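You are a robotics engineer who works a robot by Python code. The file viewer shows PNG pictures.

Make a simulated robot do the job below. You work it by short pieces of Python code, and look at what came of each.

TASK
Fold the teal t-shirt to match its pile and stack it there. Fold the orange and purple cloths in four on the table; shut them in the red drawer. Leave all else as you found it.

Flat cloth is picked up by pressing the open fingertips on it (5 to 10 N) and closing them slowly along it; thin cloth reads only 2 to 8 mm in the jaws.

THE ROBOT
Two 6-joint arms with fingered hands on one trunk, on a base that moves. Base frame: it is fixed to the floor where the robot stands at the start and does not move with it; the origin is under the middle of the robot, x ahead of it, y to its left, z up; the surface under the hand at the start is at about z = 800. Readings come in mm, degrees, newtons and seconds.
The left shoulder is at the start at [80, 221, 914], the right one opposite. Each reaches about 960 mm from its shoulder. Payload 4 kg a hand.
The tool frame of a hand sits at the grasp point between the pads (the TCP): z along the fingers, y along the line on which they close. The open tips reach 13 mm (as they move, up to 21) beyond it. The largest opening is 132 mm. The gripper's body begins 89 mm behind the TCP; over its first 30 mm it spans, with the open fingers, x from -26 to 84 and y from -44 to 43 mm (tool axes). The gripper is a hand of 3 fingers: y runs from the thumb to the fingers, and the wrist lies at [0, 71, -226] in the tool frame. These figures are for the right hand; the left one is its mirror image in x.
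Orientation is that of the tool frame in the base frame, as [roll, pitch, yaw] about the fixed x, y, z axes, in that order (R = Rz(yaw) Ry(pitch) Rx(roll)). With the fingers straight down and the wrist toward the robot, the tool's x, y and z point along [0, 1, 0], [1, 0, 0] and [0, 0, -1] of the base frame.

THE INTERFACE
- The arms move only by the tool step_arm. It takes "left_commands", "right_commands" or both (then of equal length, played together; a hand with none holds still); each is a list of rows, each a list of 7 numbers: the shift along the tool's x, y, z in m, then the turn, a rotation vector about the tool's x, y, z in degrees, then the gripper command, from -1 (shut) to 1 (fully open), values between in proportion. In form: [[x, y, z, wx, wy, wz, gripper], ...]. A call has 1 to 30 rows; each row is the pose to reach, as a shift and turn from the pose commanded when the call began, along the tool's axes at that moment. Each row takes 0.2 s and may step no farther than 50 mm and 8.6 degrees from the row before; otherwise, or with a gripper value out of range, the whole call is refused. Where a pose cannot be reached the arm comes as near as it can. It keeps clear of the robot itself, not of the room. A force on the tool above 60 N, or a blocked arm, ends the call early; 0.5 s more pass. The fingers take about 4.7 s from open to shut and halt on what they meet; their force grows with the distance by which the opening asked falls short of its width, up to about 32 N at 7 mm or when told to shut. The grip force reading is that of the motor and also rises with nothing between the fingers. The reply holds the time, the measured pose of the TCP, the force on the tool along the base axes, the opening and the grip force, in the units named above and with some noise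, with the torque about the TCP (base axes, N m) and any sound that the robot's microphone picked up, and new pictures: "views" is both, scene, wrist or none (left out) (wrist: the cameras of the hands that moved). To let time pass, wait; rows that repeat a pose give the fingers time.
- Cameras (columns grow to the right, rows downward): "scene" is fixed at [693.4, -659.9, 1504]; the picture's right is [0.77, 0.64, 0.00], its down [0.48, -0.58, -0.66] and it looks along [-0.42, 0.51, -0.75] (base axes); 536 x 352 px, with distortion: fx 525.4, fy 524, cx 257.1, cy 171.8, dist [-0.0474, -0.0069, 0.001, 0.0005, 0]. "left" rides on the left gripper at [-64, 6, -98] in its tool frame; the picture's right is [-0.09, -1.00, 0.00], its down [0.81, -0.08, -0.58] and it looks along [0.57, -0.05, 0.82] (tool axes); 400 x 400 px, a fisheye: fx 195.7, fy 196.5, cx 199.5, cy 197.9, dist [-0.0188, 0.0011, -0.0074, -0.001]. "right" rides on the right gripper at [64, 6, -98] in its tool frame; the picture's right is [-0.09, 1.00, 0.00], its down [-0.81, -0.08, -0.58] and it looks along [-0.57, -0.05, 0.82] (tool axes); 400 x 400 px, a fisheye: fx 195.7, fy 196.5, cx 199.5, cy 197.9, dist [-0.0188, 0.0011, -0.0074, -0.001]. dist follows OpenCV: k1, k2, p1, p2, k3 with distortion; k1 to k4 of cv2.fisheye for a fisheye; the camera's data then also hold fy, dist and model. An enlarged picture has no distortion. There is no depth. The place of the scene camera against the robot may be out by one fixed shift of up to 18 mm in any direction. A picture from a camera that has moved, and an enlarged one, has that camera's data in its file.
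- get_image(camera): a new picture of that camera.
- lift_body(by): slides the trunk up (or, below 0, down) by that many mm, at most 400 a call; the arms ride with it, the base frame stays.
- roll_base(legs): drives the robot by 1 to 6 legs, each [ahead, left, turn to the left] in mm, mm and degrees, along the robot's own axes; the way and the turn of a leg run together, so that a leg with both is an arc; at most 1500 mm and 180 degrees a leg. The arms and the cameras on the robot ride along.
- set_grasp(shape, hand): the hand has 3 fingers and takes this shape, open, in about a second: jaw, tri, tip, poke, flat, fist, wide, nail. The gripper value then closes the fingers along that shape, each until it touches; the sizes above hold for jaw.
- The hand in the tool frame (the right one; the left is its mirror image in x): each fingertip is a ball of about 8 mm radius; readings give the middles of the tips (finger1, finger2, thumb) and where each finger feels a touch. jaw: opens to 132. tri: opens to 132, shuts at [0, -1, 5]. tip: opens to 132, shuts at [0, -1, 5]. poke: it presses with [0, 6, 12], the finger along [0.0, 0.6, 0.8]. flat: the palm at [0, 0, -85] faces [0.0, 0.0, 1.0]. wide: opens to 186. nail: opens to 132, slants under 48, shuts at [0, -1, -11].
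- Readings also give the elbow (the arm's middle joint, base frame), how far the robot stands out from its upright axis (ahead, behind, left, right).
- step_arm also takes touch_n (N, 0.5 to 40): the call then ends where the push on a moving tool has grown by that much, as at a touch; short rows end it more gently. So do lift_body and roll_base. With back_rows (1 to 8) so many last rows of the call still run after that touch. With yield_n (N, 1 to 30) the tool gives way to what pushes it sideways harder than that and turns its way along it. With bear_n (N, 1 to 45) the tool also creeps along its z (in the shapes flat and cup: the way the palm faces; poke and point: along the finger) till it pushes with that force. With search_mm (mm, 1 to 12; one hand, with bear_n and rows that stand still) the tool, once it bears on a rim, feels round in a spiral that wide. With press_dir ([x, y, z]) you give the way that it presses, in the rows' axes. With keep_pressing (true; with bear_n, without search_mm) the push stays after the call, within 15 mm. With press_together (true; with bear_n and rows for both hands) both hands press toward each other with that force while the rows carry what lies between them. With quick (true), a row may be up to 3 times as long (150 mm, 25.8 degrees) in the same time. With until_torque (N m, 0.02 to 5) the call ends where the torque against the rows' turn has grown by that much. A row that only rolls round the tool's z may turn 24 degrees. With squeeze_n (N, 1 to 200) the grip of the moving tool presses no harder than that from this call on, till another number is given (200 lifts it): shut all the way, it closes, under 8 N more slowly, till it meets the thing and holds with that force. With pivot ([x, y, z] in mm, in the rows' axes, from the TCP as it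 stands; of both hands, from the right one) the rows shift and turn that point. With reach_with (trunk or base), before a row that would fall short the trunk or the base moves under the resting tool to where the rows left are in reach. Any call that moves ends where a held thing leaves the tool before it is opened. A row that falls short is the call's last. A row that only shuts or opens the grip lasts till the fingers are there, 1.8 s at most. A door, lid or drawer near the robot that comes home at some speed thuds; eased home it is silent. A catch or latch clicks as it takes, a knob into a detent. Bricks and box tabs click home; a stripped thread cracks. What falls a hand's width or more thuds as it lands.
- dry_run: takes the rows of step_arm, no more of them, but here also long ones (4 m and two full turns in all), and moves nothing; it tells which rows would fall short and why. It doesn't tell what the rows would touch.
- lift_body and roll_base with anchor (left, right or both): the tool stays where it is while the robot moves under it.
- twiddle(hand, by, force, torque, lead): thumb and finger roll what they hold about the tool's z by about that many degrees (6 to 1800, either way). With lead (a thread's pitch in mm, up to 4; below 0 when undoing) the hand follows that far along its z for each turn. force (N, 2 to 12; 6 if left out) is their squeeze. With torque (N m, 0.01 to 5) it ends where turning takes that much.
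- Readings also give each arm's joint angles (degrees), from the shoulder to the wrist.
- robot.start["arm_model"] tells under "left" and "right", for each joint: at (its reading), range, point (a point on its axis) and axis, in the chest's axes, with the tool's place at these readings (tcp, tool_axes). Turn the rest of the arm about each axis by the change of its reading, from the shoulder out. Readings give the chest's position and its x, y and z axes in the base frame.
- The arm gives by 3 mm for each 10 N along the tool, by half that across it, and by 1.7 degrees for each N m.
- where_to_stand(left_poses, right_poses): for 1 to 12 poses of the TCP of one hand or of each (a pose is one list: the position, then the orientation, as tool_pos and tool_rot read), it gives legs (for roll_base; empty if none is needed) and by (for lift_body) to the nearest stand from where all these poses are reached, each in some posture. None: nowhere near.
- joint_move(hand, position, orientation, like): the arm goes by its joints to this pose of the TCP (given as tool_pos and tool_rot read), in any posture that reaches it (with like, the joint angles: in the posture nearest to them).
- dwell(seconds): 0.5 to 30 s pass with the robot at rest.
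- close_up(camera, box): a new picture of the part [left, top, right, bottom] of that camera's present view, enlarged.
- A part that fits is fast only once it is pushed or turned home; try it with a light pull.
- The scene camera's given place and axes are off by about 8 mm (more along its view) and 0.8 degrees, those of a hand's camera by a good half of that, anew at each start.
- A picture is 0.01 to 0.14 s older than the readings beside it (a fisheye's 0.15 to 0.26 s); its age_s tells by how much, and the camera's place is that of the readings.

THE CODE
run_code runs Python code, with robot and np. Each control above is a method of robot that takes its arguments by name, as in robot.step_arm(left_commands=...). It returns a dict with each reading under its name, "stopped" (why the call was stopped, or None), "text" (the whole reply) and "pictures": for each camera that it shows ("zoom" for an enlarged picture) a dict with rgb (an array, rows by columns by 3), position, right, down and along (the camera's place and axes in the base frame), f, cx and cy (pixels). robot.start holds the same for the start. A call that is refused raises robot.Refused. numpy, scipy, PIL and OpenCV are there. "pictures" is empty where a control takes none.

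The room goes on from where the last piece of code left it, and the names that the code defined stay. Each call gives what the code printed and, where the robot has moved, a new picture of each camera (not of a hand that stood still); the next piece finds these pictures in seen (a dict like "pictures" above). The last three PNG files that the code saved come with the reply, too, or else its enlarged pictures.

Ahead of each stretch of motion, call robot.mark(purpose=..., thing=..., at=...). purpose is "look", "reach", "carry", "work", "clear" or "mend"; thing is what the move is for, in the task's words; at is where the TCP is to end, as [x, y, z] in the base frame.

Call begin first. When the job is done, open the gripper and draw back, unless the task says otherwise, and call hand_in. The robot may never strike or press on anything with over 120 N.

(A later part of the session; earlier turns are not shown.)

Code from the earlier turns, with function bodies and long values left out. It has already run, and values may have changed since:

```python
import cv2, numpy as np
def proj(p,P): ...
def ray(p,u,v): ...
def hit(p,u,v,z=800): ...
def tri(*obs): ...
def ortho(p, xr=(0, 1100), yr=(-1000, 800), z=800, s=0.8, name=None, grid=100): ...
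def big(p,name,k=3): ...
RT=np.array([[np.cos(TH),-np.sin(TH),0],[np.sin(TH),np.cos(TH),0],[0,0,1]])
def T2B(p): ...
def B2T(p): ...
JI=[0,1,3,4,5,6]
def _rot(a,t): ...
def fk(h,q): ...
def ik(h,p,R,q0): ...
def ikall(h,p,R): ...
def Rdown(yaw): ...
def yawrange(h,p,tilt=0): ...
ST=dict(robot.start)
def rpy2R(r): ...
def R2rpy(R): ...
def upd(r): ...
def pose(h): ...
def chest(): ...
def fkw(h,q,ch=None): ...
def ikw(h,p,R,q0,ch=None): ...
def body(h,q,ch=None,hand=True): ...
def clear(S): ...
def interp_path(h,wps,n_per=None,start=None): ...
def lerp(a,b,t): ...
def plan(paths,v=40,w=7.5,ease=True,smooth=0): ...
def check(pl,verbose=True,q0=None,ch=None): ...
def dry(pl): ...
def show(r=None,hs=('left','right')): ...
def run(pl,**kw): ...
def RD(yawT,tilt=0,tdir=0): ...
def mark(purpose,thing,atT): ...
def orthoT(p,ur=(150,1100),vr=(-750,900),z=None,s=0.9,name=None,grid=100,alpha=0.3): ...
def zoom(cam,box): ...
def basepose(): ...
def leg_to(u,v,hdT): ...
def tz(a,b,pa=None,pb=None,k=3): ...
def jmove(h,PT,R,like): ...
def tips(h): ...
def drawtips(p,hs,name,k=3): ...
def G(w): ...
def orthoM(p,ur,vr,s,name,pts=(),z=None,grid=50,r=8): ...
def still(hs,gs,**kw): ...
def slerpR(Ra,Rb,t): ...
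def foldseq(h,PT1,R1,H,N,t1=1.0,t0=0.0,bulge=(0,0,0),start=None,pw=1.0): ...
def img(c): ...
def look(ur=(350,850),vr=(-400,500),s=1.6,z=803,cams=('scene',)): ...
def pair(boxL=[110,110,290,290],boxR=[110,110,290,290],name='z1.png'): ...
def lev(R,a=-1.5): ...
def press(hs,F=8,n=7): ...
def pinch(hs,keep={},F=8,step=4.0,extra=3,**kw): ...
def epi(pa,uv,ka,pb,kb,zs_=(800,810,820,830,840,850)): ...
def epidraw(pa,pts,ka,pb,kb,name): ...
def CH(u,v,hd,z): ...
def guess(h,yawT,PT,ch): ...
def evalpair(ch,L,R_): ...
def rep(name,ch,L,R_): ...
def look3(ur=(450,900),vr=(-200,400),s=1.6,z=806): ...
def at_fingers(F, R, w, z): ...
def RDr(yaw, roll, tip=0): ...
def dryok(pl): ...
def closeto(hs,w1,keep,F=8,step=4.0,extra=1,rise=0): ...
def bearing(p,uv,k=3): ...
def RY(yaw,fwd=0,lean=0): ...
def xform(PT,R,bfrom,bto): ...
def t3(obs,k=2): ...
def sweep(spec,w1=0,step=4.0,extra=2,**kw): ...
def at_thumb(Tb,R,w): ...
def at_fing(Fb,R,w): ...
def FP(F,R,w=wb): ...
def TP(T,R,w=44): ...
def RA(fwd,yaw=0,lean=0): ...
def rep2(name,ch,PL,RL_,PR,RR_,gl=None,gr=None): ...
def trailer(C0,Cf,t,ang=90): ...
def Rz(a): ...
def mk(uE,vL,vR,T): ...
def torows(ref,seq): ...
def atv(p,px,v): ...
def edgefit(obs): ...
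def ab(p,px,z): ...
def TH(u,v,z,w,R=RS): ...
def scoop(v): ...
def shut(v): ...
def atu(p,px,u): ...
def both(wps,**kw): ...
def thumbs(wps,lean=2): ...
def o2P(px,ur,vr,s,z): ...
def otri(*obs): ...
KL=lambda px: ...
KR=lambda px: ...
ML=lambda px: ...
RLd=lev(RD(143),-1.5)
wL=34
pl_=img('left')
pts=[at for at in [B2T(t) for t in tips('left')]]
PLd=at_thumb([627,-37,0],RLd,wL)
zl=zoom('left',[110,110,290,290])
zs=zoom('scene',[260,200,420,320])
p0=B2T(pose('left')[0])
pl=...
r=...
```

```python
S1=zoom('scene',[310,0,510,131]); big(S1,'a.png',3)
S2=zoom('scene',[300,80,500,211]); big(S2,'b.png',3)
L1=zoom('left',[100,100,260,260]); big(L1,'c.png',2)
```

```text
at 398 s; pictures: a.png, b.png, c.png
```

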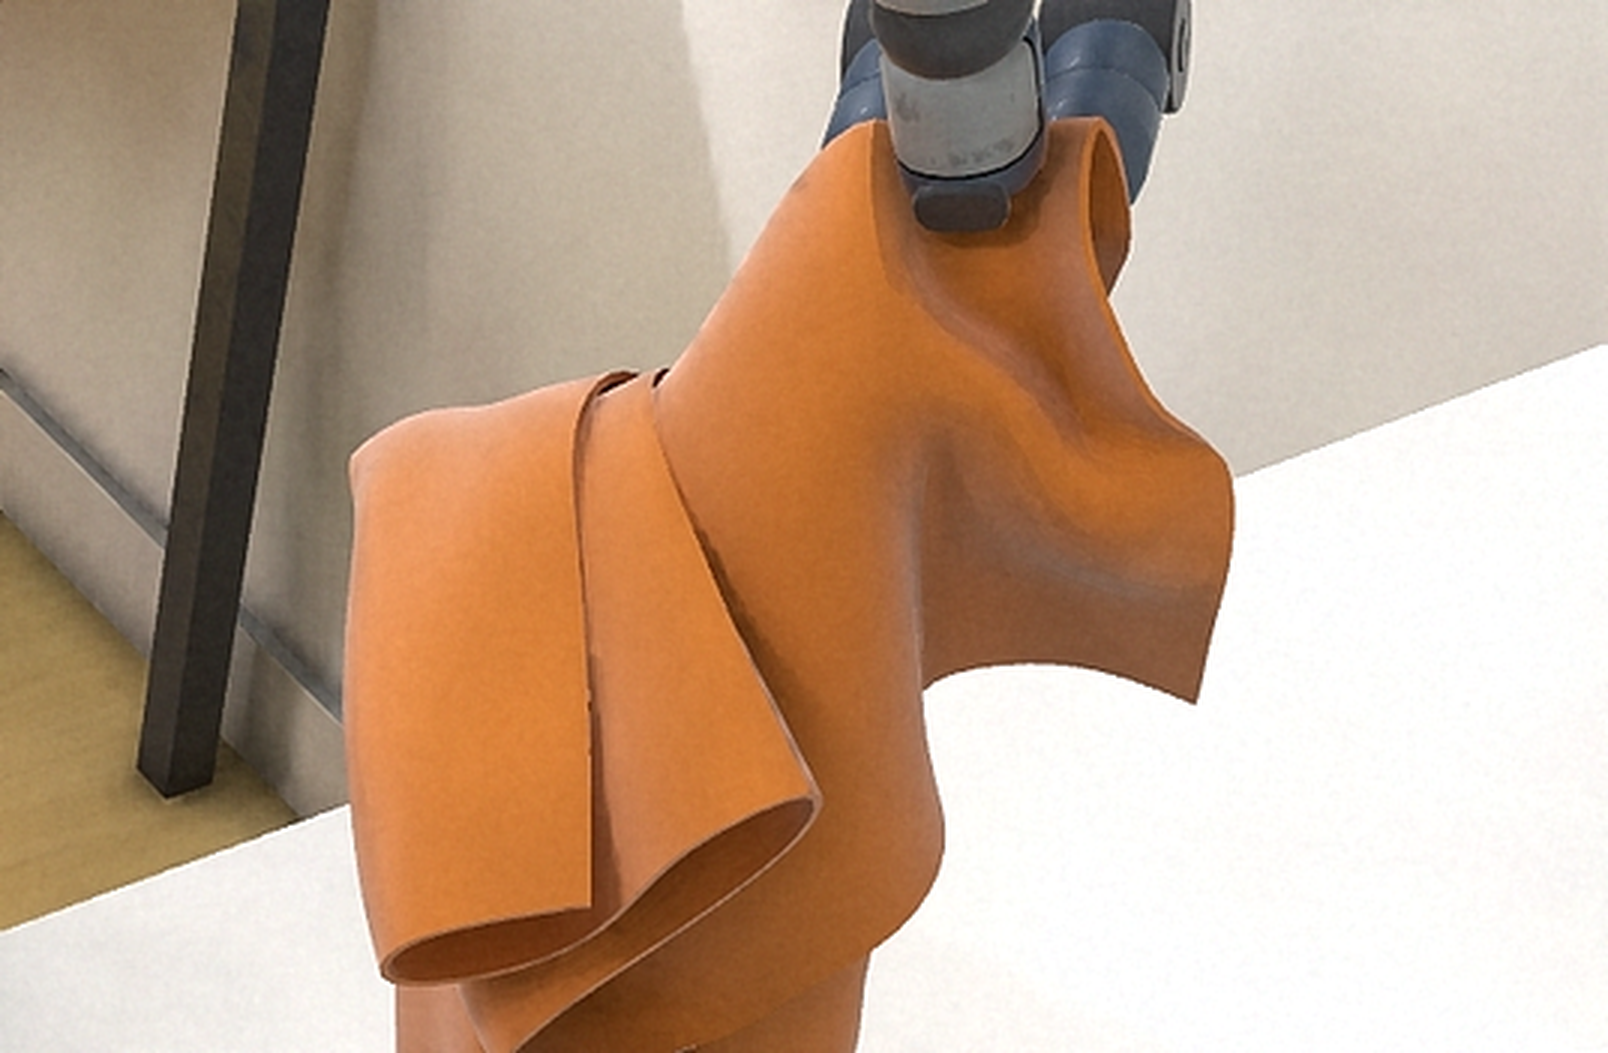

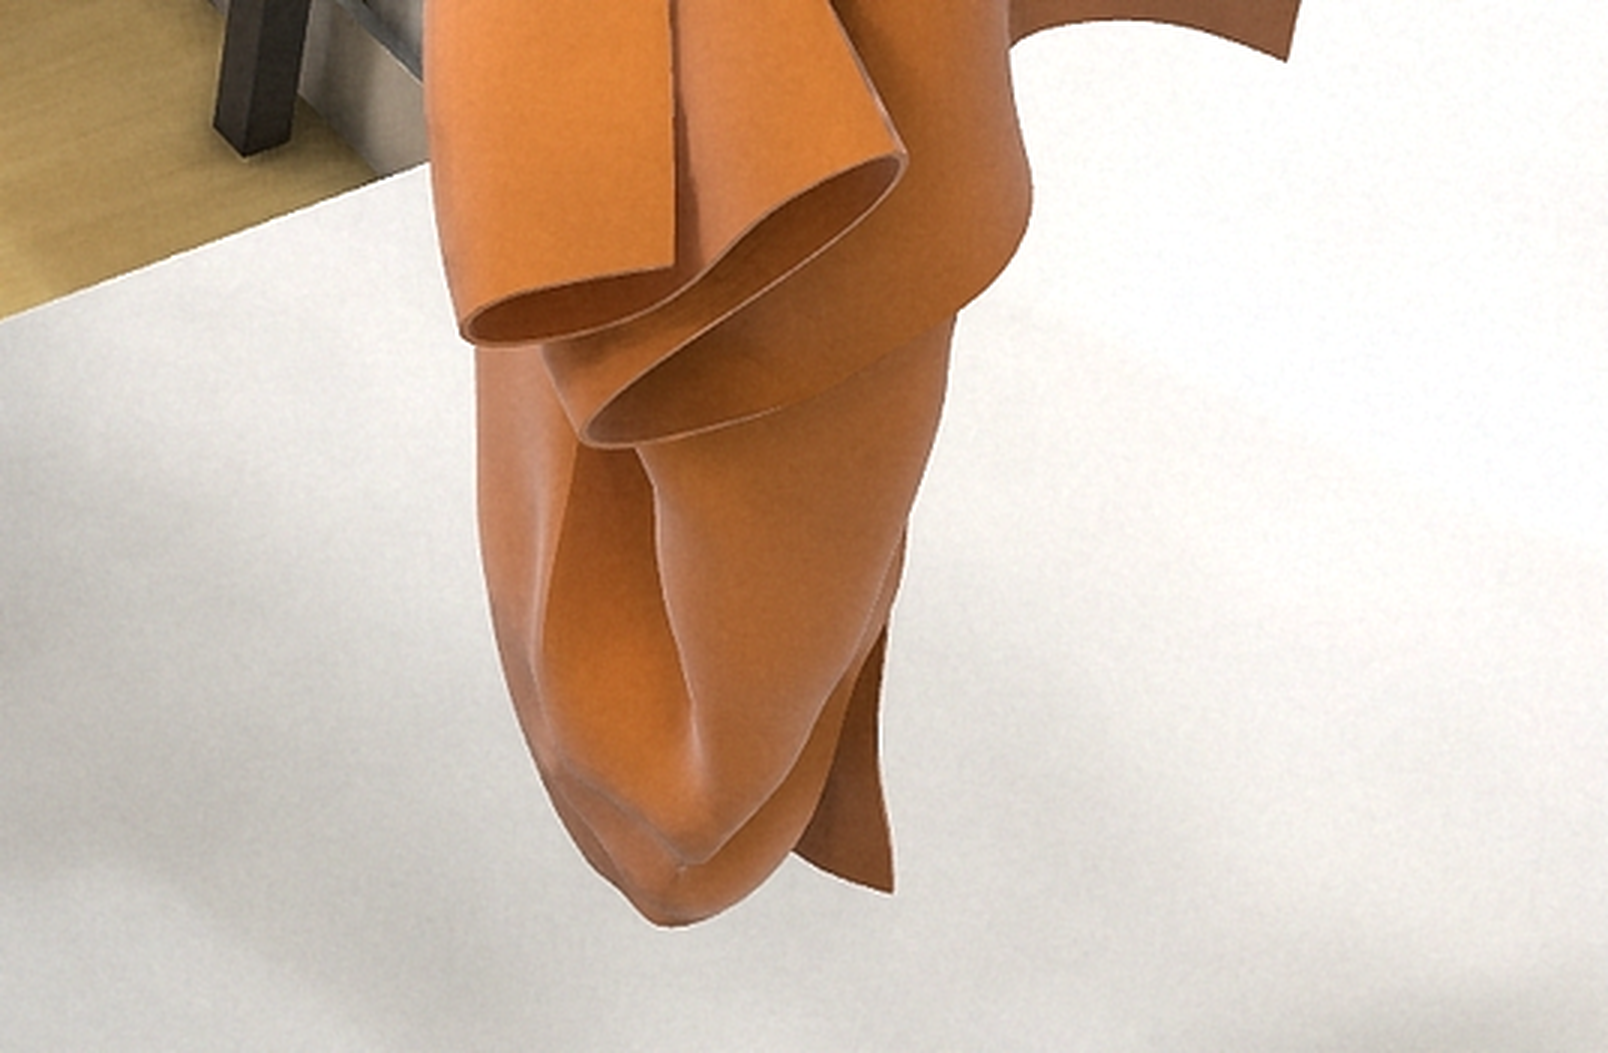

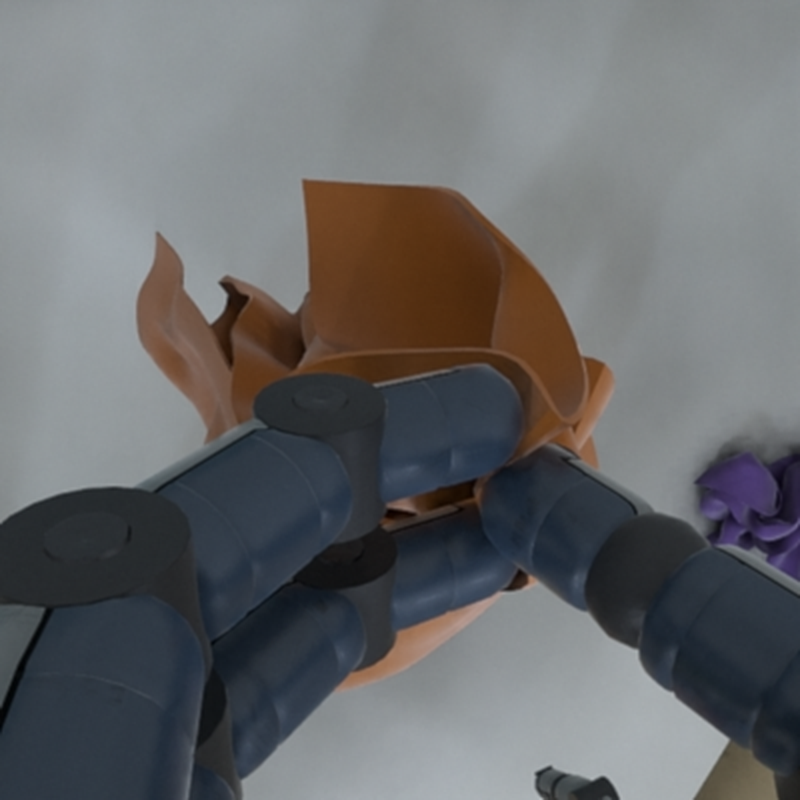

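```python
def tt(obs):
    X,e=tri(*[(p,a[0]/k-.5+.5/k,a[1]/k-.5+.5/k) for p,a,k in obs]); return B2T(X).round(),np.round(e,1)
print('D',tt([(S1,(1197,703),3),(L1,(303,180),2)]))
print('C',tt([(S2,(893,892),3),(L1,(158,233),2)]))
print('bend',tt([(S1,(1232,480),3),(L1,(585,400),2)]))
print('tips',np.round([B2T(t) for t in tips('left')]))
for v in (-100,-80,-60,-40): print(atv(S1,(592/3,905/3),v), atv(S2,(675/3,925/3),v))
```

```text
D (array([ 617.,   40., 1159.]), array([3.9, 3.9]))
C (array([601.,  41., 972.]), array([4.3, 4.3]))
bend (array([ 618.,    5., 1216.]), array([18.6, 18.6]))
tips [[ 594.   17. 1225.]
 [ 576.    1. 1220.]
 [ 588.    1. 1230.]]
[ 664. -100. 1218.] [ 688. -100. 1138.]
[ 644.  -80. 1194.] [ 671.  -80. 1107.]
[ 625.  -60. 1169.] [ 653.  -60. 1076.]
[ 605.  -40. 1145.] [ 636.  -40. 1045.]
at 398 s; pictures: none, as the robot has not moved
```

```python
def RH(az,down=0,ysign=-1):
    """tool z at azimuth az, 'down' deg below horizontal; tool y horizontal, az+90 (ysign=+1) or az-90 (ysign=-1)"""
    a=np.radians(az); d=np.radians(down)
    z=np.array([np.cos(a)*np.cos(d),np.sin(a)*np.cos(d),-np.sin(d)]); y=ysign*np.array([-np.sin(a),np.cos(a),0.]); x=np.cross(y,z)
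    return RT@np.stack([x,y,z],1)
print(np.round(B2T(RH(90,0,1)[:,1]),2), ST['left_joint angles'],ST['right_joint angles'])
ch=chest()
qL=np.array(ST['left_joint angles']); qR=np.array(ST['right_joint angles'])
for yawL,t in ((0,32),(-20,40),(-30,50)):
  for az,dn in ((90,10),(70,10),(70,30),(55,20)):
    rep2(f'{yawL} {t} {az} {dn}',ch,[590,20,1230],RD(yawL,t,-22),[580,-45,980],RH(az,dn,1),gl=qL*[1,1,1,1,1,1,0],gr=qR)
```

```text
[-1.  0.  0.] [-15.0, 8.2, 0.0, 134.6, 27.7, -78.7, 144.6] [18.0, -14.0, 0.0, 126.4, 34.5, -91.3, 124.8]
0 32 90 10 err 104 0 aa 132 tab 107 wL 587 wR 332 wB 429 qL [ -17.    7.  129.   19. -115.   27.] qR [  2.   3.  74.  91. -51. 163.]
0 32 70 10 err 104 0 aa 127 tab 107 wL 587 wR 343 wB 472 qL [ -17.    7.  129.   19. -115.   27.] qR [ -4.  -8.  86.  98. -25. 161.]
0 32 70 30 err 104 36 aa 118 tab 121 wL 587 wR 342 wB 470 qL [ -17.    7.  129.   19. -115.   27.] qR [ -6.  -9.  91.  74. -23. 172.]
0 32 55 20 err 104 1 aa 107 tab 127 wL 587 wR 330 wB 498 qL [ -17.    7.  129.   19. -115.   27.] qR [-15. -14.  97. 164.   9.  93.]
-20 40 90 10 err 86 0 aa 144 tab 107 wL 587 wR 332 wB 429 qL [ -19.    6.  132.    2. -115.    0.] qR [  2.   3.  74.  91. -51. 163.]
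-20 40 70 10 err 86 0 aa 134 tab 107 wL 587 wR 343 wB 472 qL [ -19.    6.  132.    2. -115.    0.] qR [ -4.  -8.  86.  98. -25. 161.]
-20 40 70 30 err 86 36 aa 150 tab 121 wL 587 wR 342 wB 470 qL [ -19.    6.  132.    2. -115.    0.] qR [ -6.  -9.  91.  74. -23. 172.]
-20 40 55 20 err 86 1 aa 128 tab 127 wL 587 wR 330 wB 498 qL [ -19.    6.  132.    2. -115.    0.] qR [-15. -14.  97. 164.   9.  93.]
-30 50 90 10 err 53 0 aa 164 tab 107 wL 587 wR 332 wB 429 qL [ -21.    6.  133.   -6. -115.  -11.] qR [  2.   3.  74.  91. -51. 163.]
-30 50 70 10 err 53 0 aa 152 tab 107 wL 587 wR 343 wB 472 qL [ -21.    6.  133.   -6. -115.  -11.] qR [ -4.  -8.  86.  98. -25. 161.]
-30 50 70 30 err 53 36 aa 171 tab 121 wL 587 wR 342 wB 470 qL [ -21.    6.  133.   -6. -115.  -11.] qR [ -6.  -9.  91.  74. -23. 172.]
-30 50 55 20 err 53 1 aa 145 tab 127 wL 587 wR 330 wB 498 qL [ -21.    6.  133.   -6. -115.  -11.] qR [-15. -14.  97. 164.   9.  93.]
at 398 s; pictures: none, as the robot has not moved
```

```python
for PL in ([600,20,1200],[640,40,1200]):
  for yawL,t,td in ((0,60,-22),(-20,65,-22),(-45,55,-22),(-60,50,-22),(-45,60,-10),(-70,40,-15)):
    R=RD(yawL,t,td); q,e=ikw('left',T2B(PL),R,qL*[1,1,1,1,1,1,0],ch)
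    print(PL,yawL,t,td,round(e),q[JI].round(),'-x',np.round(-B2T(R[:,0]*100)),'y',np.round(B2T(R[:,1]*100)))
print(np.round(-B2T(pose('left')[1][:,0]*100)),np.round(B2T(pose('left')[1][:,1]*100)))
```

```text
[600, 20, 1200] 0 60 -22 5 [ -14.    7.  131.   19. -115.   18.] -x [-17. -93.  32.] y [57. 17. 80.]
[600, 20, 1200] -20 65 -22 0 [ -18.    5.  132.    3. -112.   -1.] -x [-36. -93.   3.] y [ 40. -13.  91.]
[600, 20, 1200] -45 55 -22 17 [ -23.    7.  130.  -17. -115.  -25.] -x [-55. -77. -32.] y [ 34. -56.  75.]
[600, 20, 1200] -60 50 -22 18 [ -25.    9.  129.  -28. -115.  -42.] -x [-66. -58. -47.] y [ 24. -76.  60.]
[600, 20, 1200] -45 60 -10 3 [ -31.    8.  129.  -33. -115.  -22.] -x [-42. -76. -50.] y [ 30. -64.  71.]
[600, 20, 1200] -70 40 -15 32 [ -29.   12.  125.  -41. -115.  -57.] -x [-75. -39. -53.] y [ 21. -90.  37.]
[640, 40, 1200] 0 60 -22 3 [ -10.   12.  124.   20. -115.   14.] -x [-17. -93.  32.] y [57. 17. 80.]
[640, 40, 1200] -20 65 -22 0 [ -13.    9.  127.    5. -111.   -5.] -x [-36. -93.   3.] y [ 40. -13.  91.]
[640, 40, 1200] -45 55 -22 11 [ -18.   12.  124.  -15. -115.  -29.] -x [-55. -77. -32.] y [ 34. -56.  75.]
[640, 40, 1200] -60 50 -22 10 [ -20.   14.  123.  -26. -115.  -45.] -x [-66. -58. -47.] y [ 24. -76.  60.]
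[640, 40, 1200] -45 60 -10 0 [ -25.   12.  124.  -30. -113.  -26.] -x [-42. -76. -50.] y [ 30. -64.  71.]
[640, 40, 1200] -70 40 -15 22 [ -24.   17.  119.  -39. -115.  -60.] -x [-75. -39. -53.] y [ 21. -90.  37.]
[75. 60. 28.] [-46.  77. -44.]
at 398 s; pictures: none, as the robot has not moved
```

```python
pl=plan({'left':[(T2B([595,10,1222]),RD(90,45,-22),None),(T2B([600,15,1218]),RD(35,60,-22),None),(T2B([600,20,1215]),RD(-20,67,-22),None)],
         'right':[(T2B([470,-270,1000]),RD(-150,25,90),None),(T2B([510,-230,985]),RH(85,35,1),G(46)),(T2B([560,-170,965]),RH(82,10,1),G(50))]},v=36,w=8,smooth=1)
check(pl); print(dryok(pl))
```

```text
left rows 20 ikerr 0.0 jump 9 clear {'table': 273, 'wallL': 576, 'wallR': 631, 'wallB': 451} 
   qmin [ -18.    5.  131.    3. -114.   -1.] qmax [ -9.   8. 134.  48. -78. 140.] end [ -18.    5.  134.    3. -112.   -1.]
right rows 20 ikerr 0.0 jump 5 clear {'table': 92, 'wallL': 991, 'wallR': 190, 'wallB': 467} 
   qmin [ 19. -13.  75.  36. -91. 126.] qmax [ 28.  -0. 125.  89. -62. 170.] end [ 21.  -0.  75.  89. -62. 160.]
   arm-arm 239
True
at 398 s; pictures: scene
```

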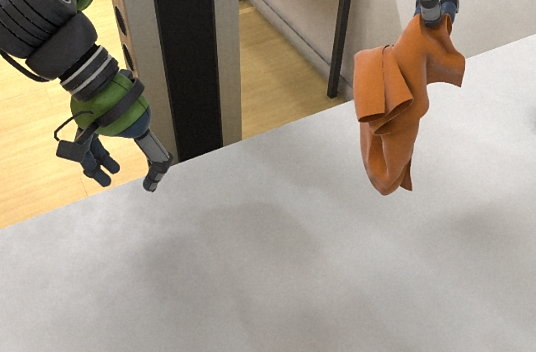

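```python
mark('reach','orange cloth',[560,-170,965]); r=run(pl); show(r)
big(img('scene'),'s.png',2); big(img('right'),'r.png',2); big(img('left'),'l.png',2)
```

```text
left T [ 599.7   19.1 1215.2] yaw -17 z [ 86. -34. -39.] F [-2.2  1.3  0.2] w 8.1 gf 31.9 q [ -18.    5.  134.    3. -113.   -0.]
right T [ 559.8 -169.3  965.6] yaw 172 z [ 13.  98. -18.] F [5.1 0.6 1.4] w 49.1 gf 0.0 q [ 21.  -0.  76.  89. -62. 160.]
t 403.2 chestT [  48.4  -32.2 1504.9] base [26.7, -48.2, -23.2]
at 405 s; pictures: scene, right, left, s.png, r.png, l.png
```

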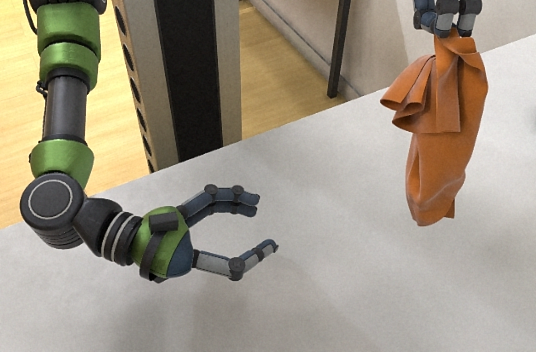

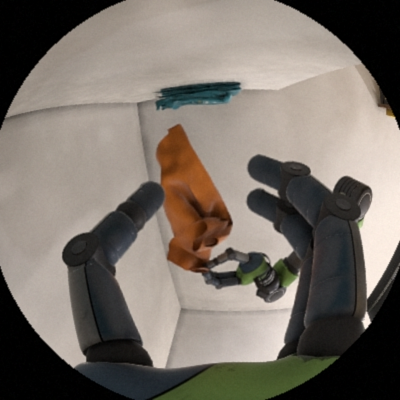

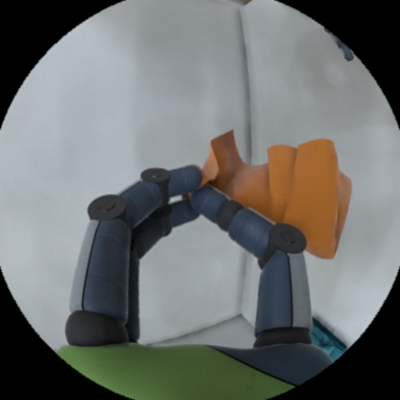

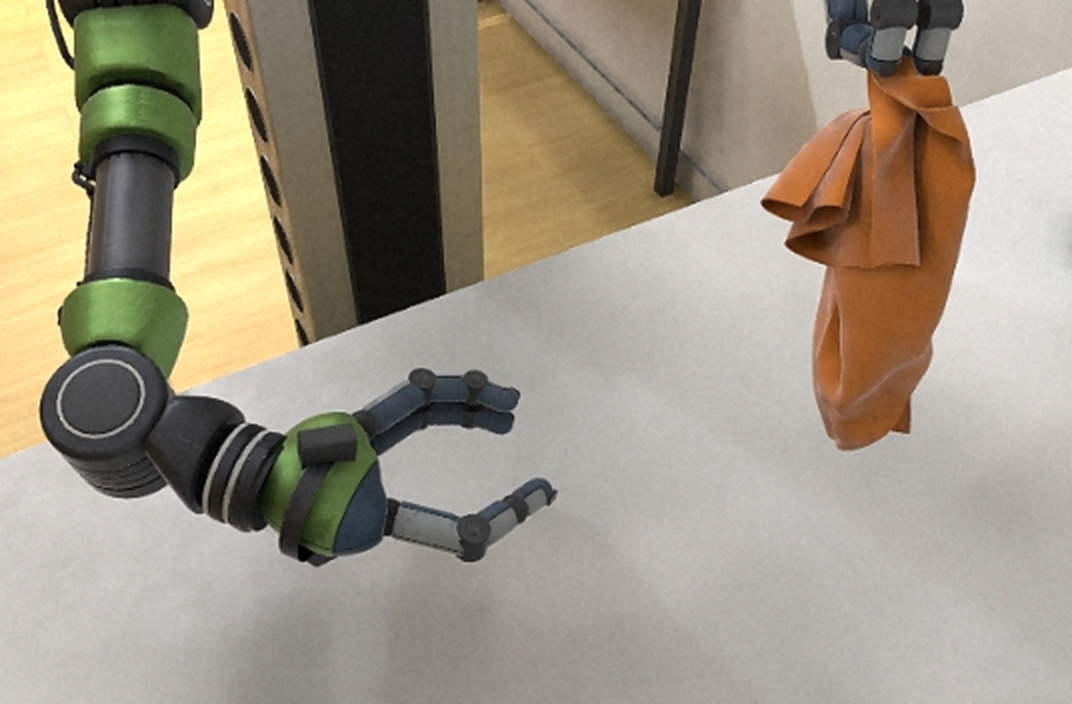

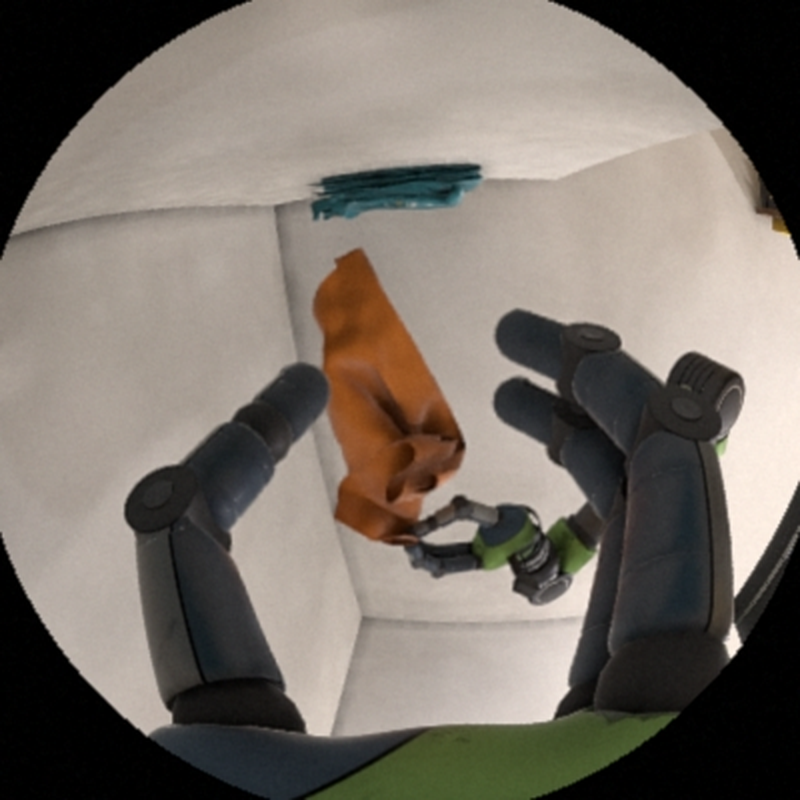

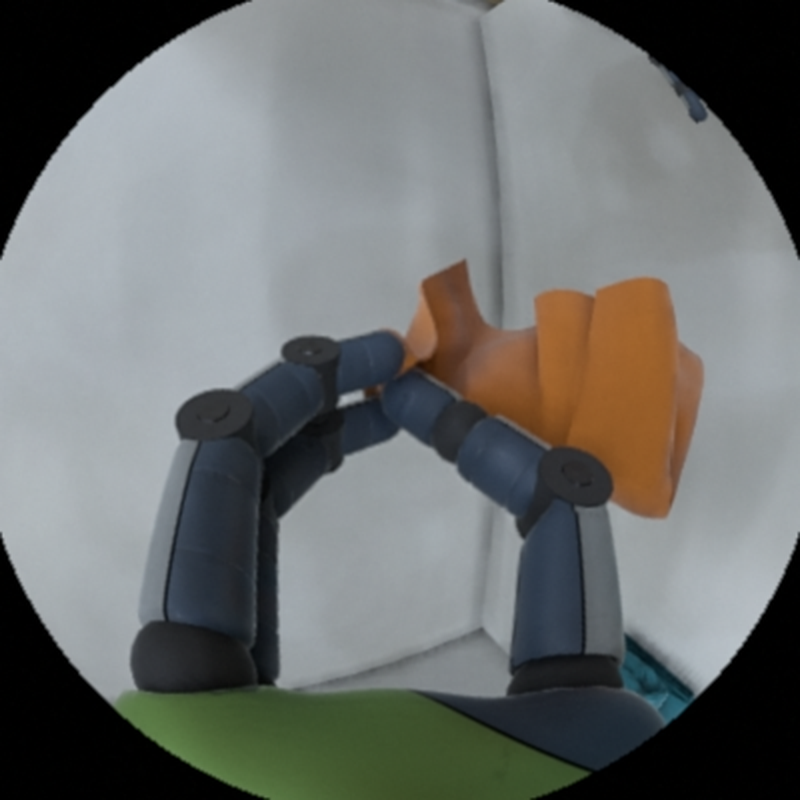

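```python
S1=zoom('scene',[340,15,530,140]); big(S1,'a.png',3)
R1=zoom('right',[120,110,290,280]); big(R1,'b.png',3)
L1=zoom('left',[190,110,360,280]); big(L1,'c.png',2)
S2=zoom('scene',[340,110,530,235])
```

```text
at 405 s; pictures: a.png, b.png, c.png
```

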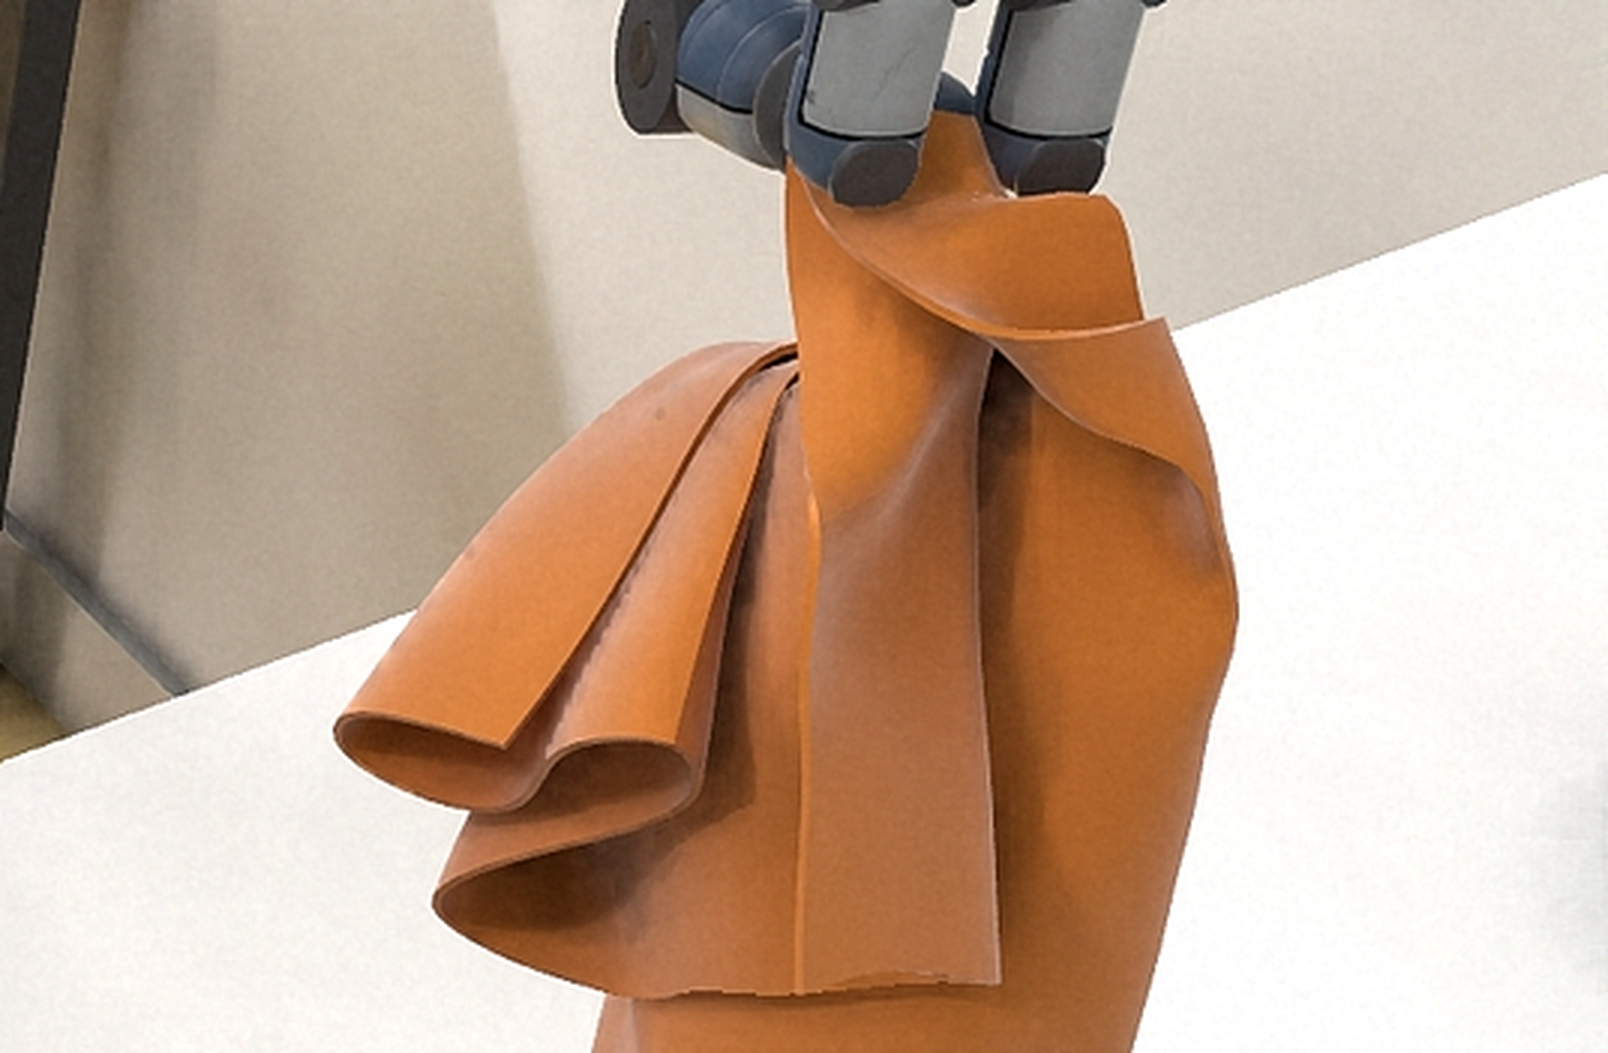

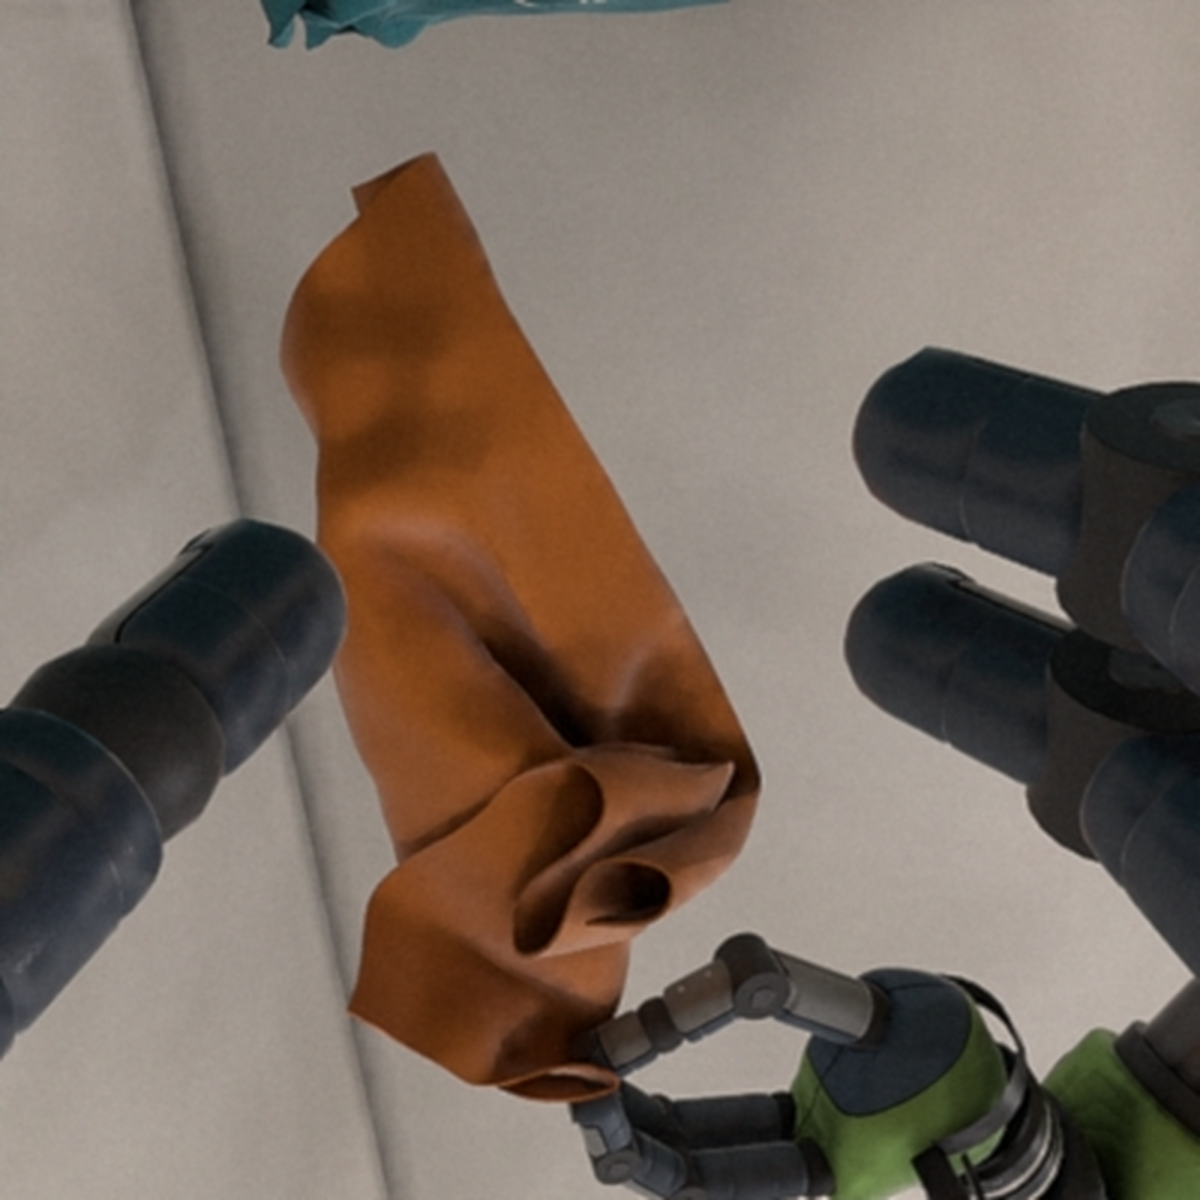

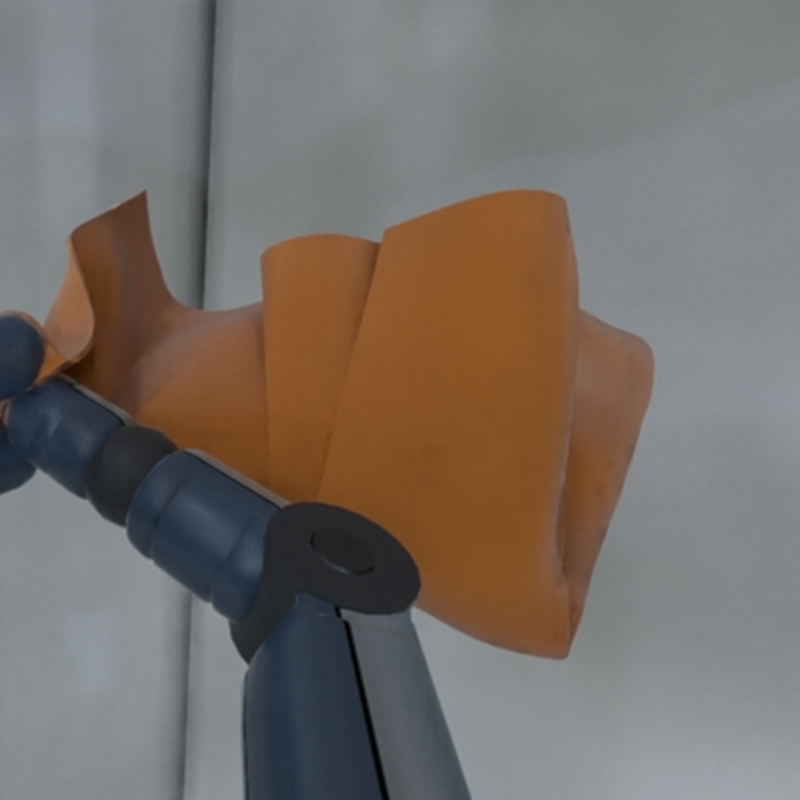

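```python
print('D',tt([(S1,(800,992),3),(R1,(350,1012),3),(L1,(146,190),2)]))
print('D',tt([(R1,(350,1012),3),(L1,(146,190),2)]))
print('B',tt([(S1,(505,748),3),(R1,(588,920),3),(L1,(386,230),2)]))
print('bend on DC',tt([(S1,(812,490),3),(R1,(478,1085),3),(L1,(70,236),2)]))
print('bend on DB',tt([(S1,(998,982),3),(R1,(372,895),3)]))
print('tips',np.round([B2T(t) for t in tips('left')]))
```

```text
D (array([ 658.,  -25., 1157.]), array([2.5, 4.9, 4.7]))
D (array([ 656.,  -26., 1156.]), array([4.6, 4.6]))
B (array([ 591.,   -9., 1137.]), array([2.7, 2.6, 1.4]))
bend on DC (array([ 627.,  -11., 1199.]), array([3. , 4.5, 5.1]))
bend on DB (array([ 661.,    8., 1147.]), array([0.8, 0.8]))
tips [[ 599.    6. 1220.]
 [ 607.   29. 1219.]
 [ 597.   20. 1212.]]
at 405 s; pictures: none, as the robot has not moved
```

```python
def RZY(z,y):
    z=np.array(z,float); z/=np.linalg.norm(z); y=np.array(y,float); y-=z*(y@z); y/=np.linalg.norm(y)
    return RT@np.stack([np.cross(y,z),y,z],1)
ch=chest(); qR=np.array(ST['right_joint angles'])
for z in ([0.12,0.95,-0.25],[0.2,0.97,-0.05],[0.1,0.98,0.1]):
  for y in ([-1,0,0],[-0.9,0,-0.3],[-0.82,-0.07,-0.56]):
    R=RZY(z,y); q,e=ikw('right',T2B([648,-8,1166]),R,qR,ch); print(z,y,round(e),q[JI].round())
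```

```text
[0.12, 0.95, -0.25] [-1, 0, 0] 58 [ -4.   8.  91.  88. -40. 172.]
[0.12, 0.95, -0.25] [-0.9, 0, -0.3] 11 [ -4.   8.  96.  80. -43. 172.]
[0.12, 0.95, -0.25] [-0.82, -0.07, -0.56] 0 [ -3.   9.  94.  91. -47. 152.]
[0.2, 0.97, -0.05] [-1, 0, 0] 39 [ -6.   4.  91.  98. -32. 172.]
[0.2, 0.97, -0.05] [-0.9, 0, -0.3] 0 [ -5.   5.  95.  94. -35. 166.]
[0.2, 0.97, -0.05] [-0.82, -0.07, -0.56] 0 [ -4.   6.  90. 113. -41. 136.]
[0.1, 0.98, 0.1] [-1, 0, 0] 26 [ -4.   8.  84. 105. -40. 172.]
[0.1, 0.98, 0.1] [-0.9, 0, -0.3] 0 [ -4.   8.  85. 110. -42. 157.]
[0.1, 0.98, 0.1] [-0.82, -0.07, -0.56] 0 [ -4.  10.  80. 125. -49. 132.]
at 405 s; pictures: none, as the robot has not moved
```

```python
RRg=RZY([0.12,0.95,-0.25],[-0.82,-0.07,-0.56]); zg=B2T(RRg[:,2]); Pg=np.array([649,-4,1166.])-4*zg
pl=plan({'right':[(T2B([625,-140,1090]),slerpR(pose('right')[1],RRg,0.6),G(40)),(T2B(Pg-85*zg+[0,0,-10]),RRg,G(32)),(T2B(Pg-50*zg),RRg,G(30))]},v=34,smooth=1)
Q=check(pl)
A=body('left',np.array(ST['left_joint angles'])); B=body('right',Q['right'][-1]); print((np.linalg.norm(A[:,None,:3]-B[None,:,:3],axis=2)-A[:,None,3]-B[None,:,3]).min())
if dryok(pl):
    mark('reach','orange cloth',Pg); r=run(pl); show(r)
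    R1=zoom('right',[120,110,290,280]); big(R1,'b.png',2); S1=zoom('scene',[340,15,530,140]); big(S1,'a.png',2); L1=zoom('left',[170,60,340,230]); big(L1,'c.png',2)
```

```text
right rows 10 ikerr 0.0 jump 3 clear {'table': 109, 'wallL': 947, 'wallR': 223, 'wallB': 371} 
   qmin [  3.   0.  77.  89. -61. 154.] qmax [ 20.   8.  97.  93. -53. 161.] end [  3.   8.  97.  91. -53. 155.]
53.84993430970451
left T [ 599.9   19.4 1215.2] yaw -17 z [ 85. -34. -39.] F [-2.   1.2  0.5] w 8.1 gf 31.7 q [ -18.    5.  134.    3. -113.   -1.]
right T [ 643.1  -56.6 1180.6] yaw -177 z [ 12.  96. -25.] F [4.8 0.2 1.3] w 30.8 gf 0.0 q [  3.   8.  98.  91. -53. 155.]
t 407.3 chestT [  48.9  -32.  1504.9] base [26.7, -48.2, -23.2]
at 407 s; pictures: scene, right, b.png, a.png, c.png
```

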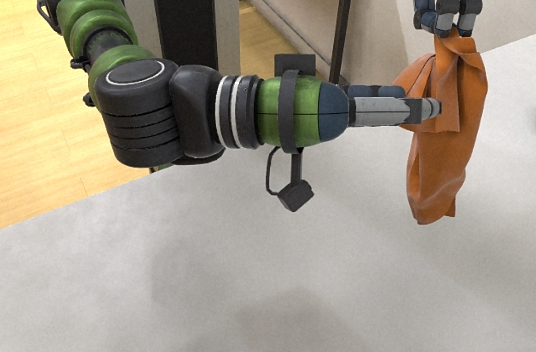

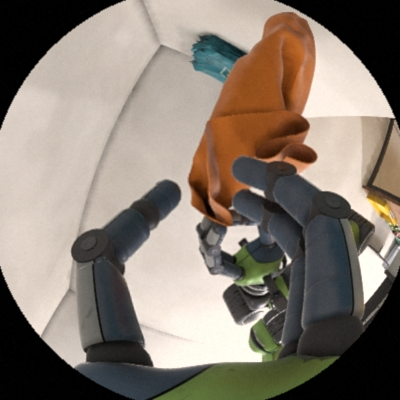

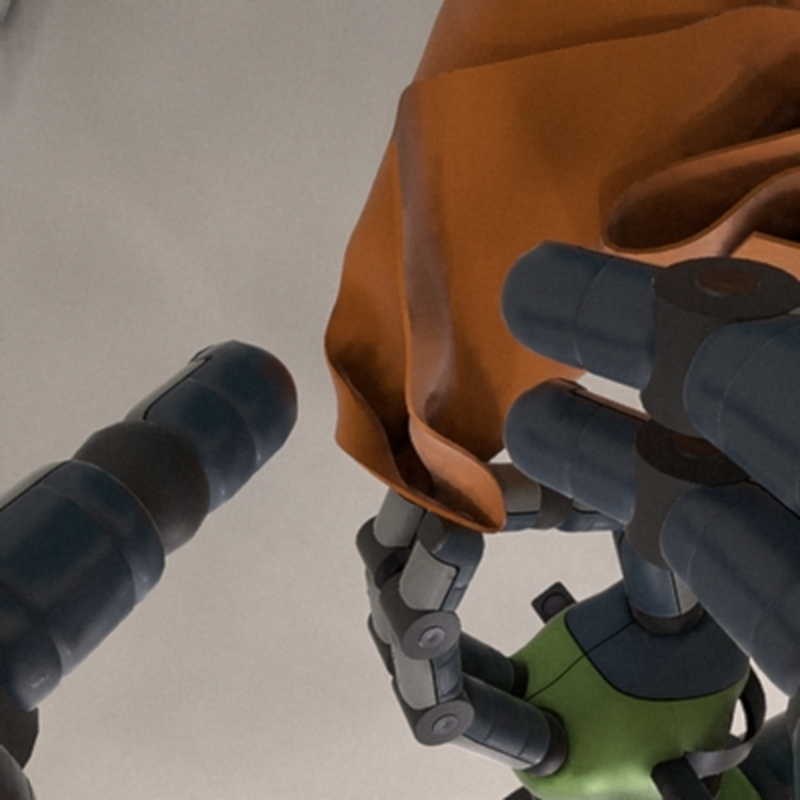

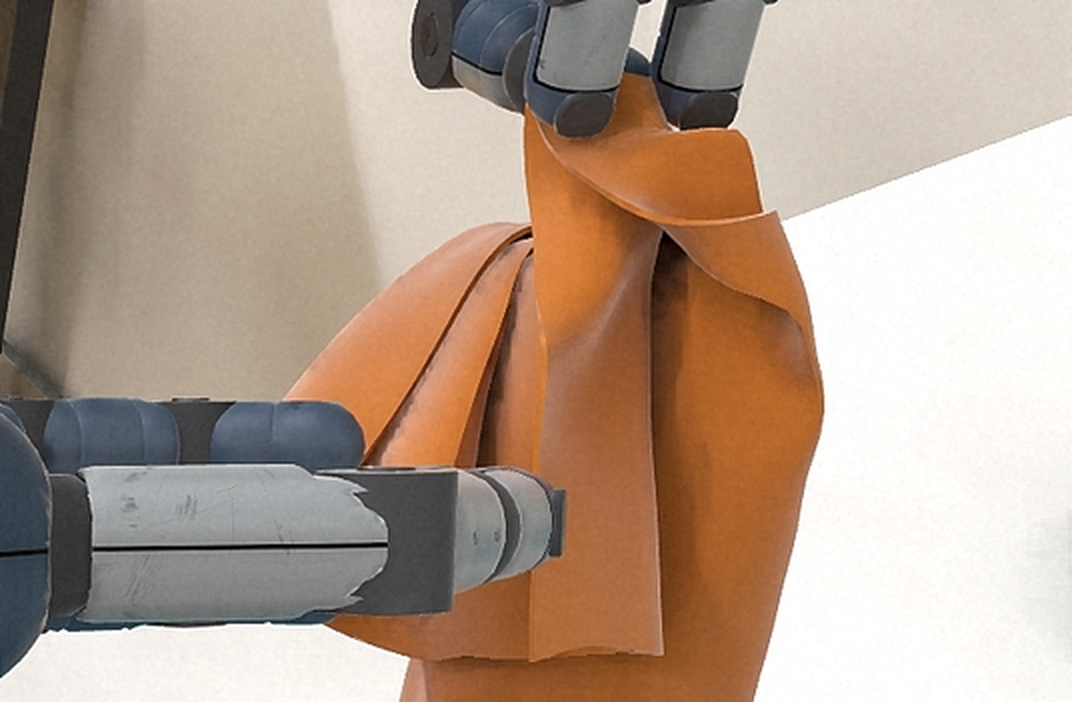

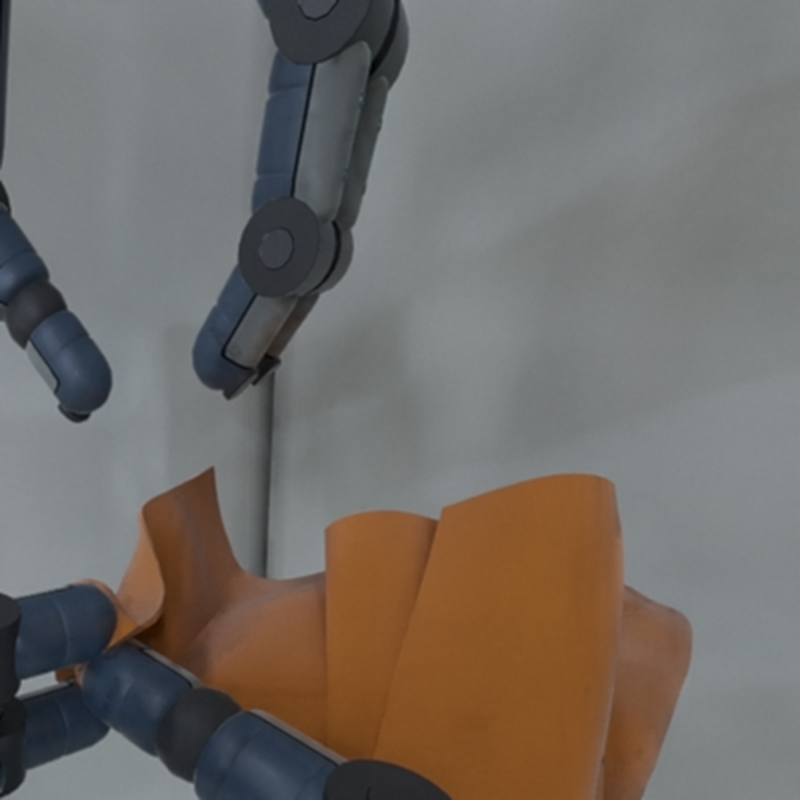

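```python
D,_=tt([(R1,(393,143),2),(L1,(213,467),2),(S1,(530,660),2)]); Bn,_=tt([(R1,(410,412),2),(L1,(143,510),2)]); print(D,Bn)
p,R=pose('right'); print('D in tool',(R.T@(T2B(D)-p)).round(),'bend',(R.T@(T2B(Bn)-p)).round())
Dt=R.T@(T2B(D)-p)
P=p+R@np.array([Dt[0]-18,Dt[1],Dt[2]+16]); print(B2T(P))
mark('reach','orange cloth',B2T(P))
r=run(plan({'right':[(P,None,G(26))]},v=18))
r=still(['right'],[G(12),-1,-1]); show(r,['right'])
R1=zoom('right',[120,110,290,280]); big(R1,'b.png',2); S1=zoom('scene',[340,15,530,140]); big(S1,'a.png',2); L1=zoom('left',[170,60,340,230]); big(L1,'c.png',2)
```

```text
[ 656.  -22. 1151.] [ 625.  -10. 1193.]
D in tool [21.  5. 42.] bend [-33.   6.  39.]
[ 647.9   -1.7 1161.1]
right T [ 646.6   -1.9 1161.6] yaw -177 z [ 12.  96. -25.] F [3.5 0.6 2. ] w 0.0 gf 32.1 q [ -4.   8.  94.  92. -46. 151.]
t 412.2 chestT [  48.9  -31.7 1504.9] base [26.7, -48.2, -23.2]
at 415 s; pictures: scene, right, b.png, a.png, c.png
```

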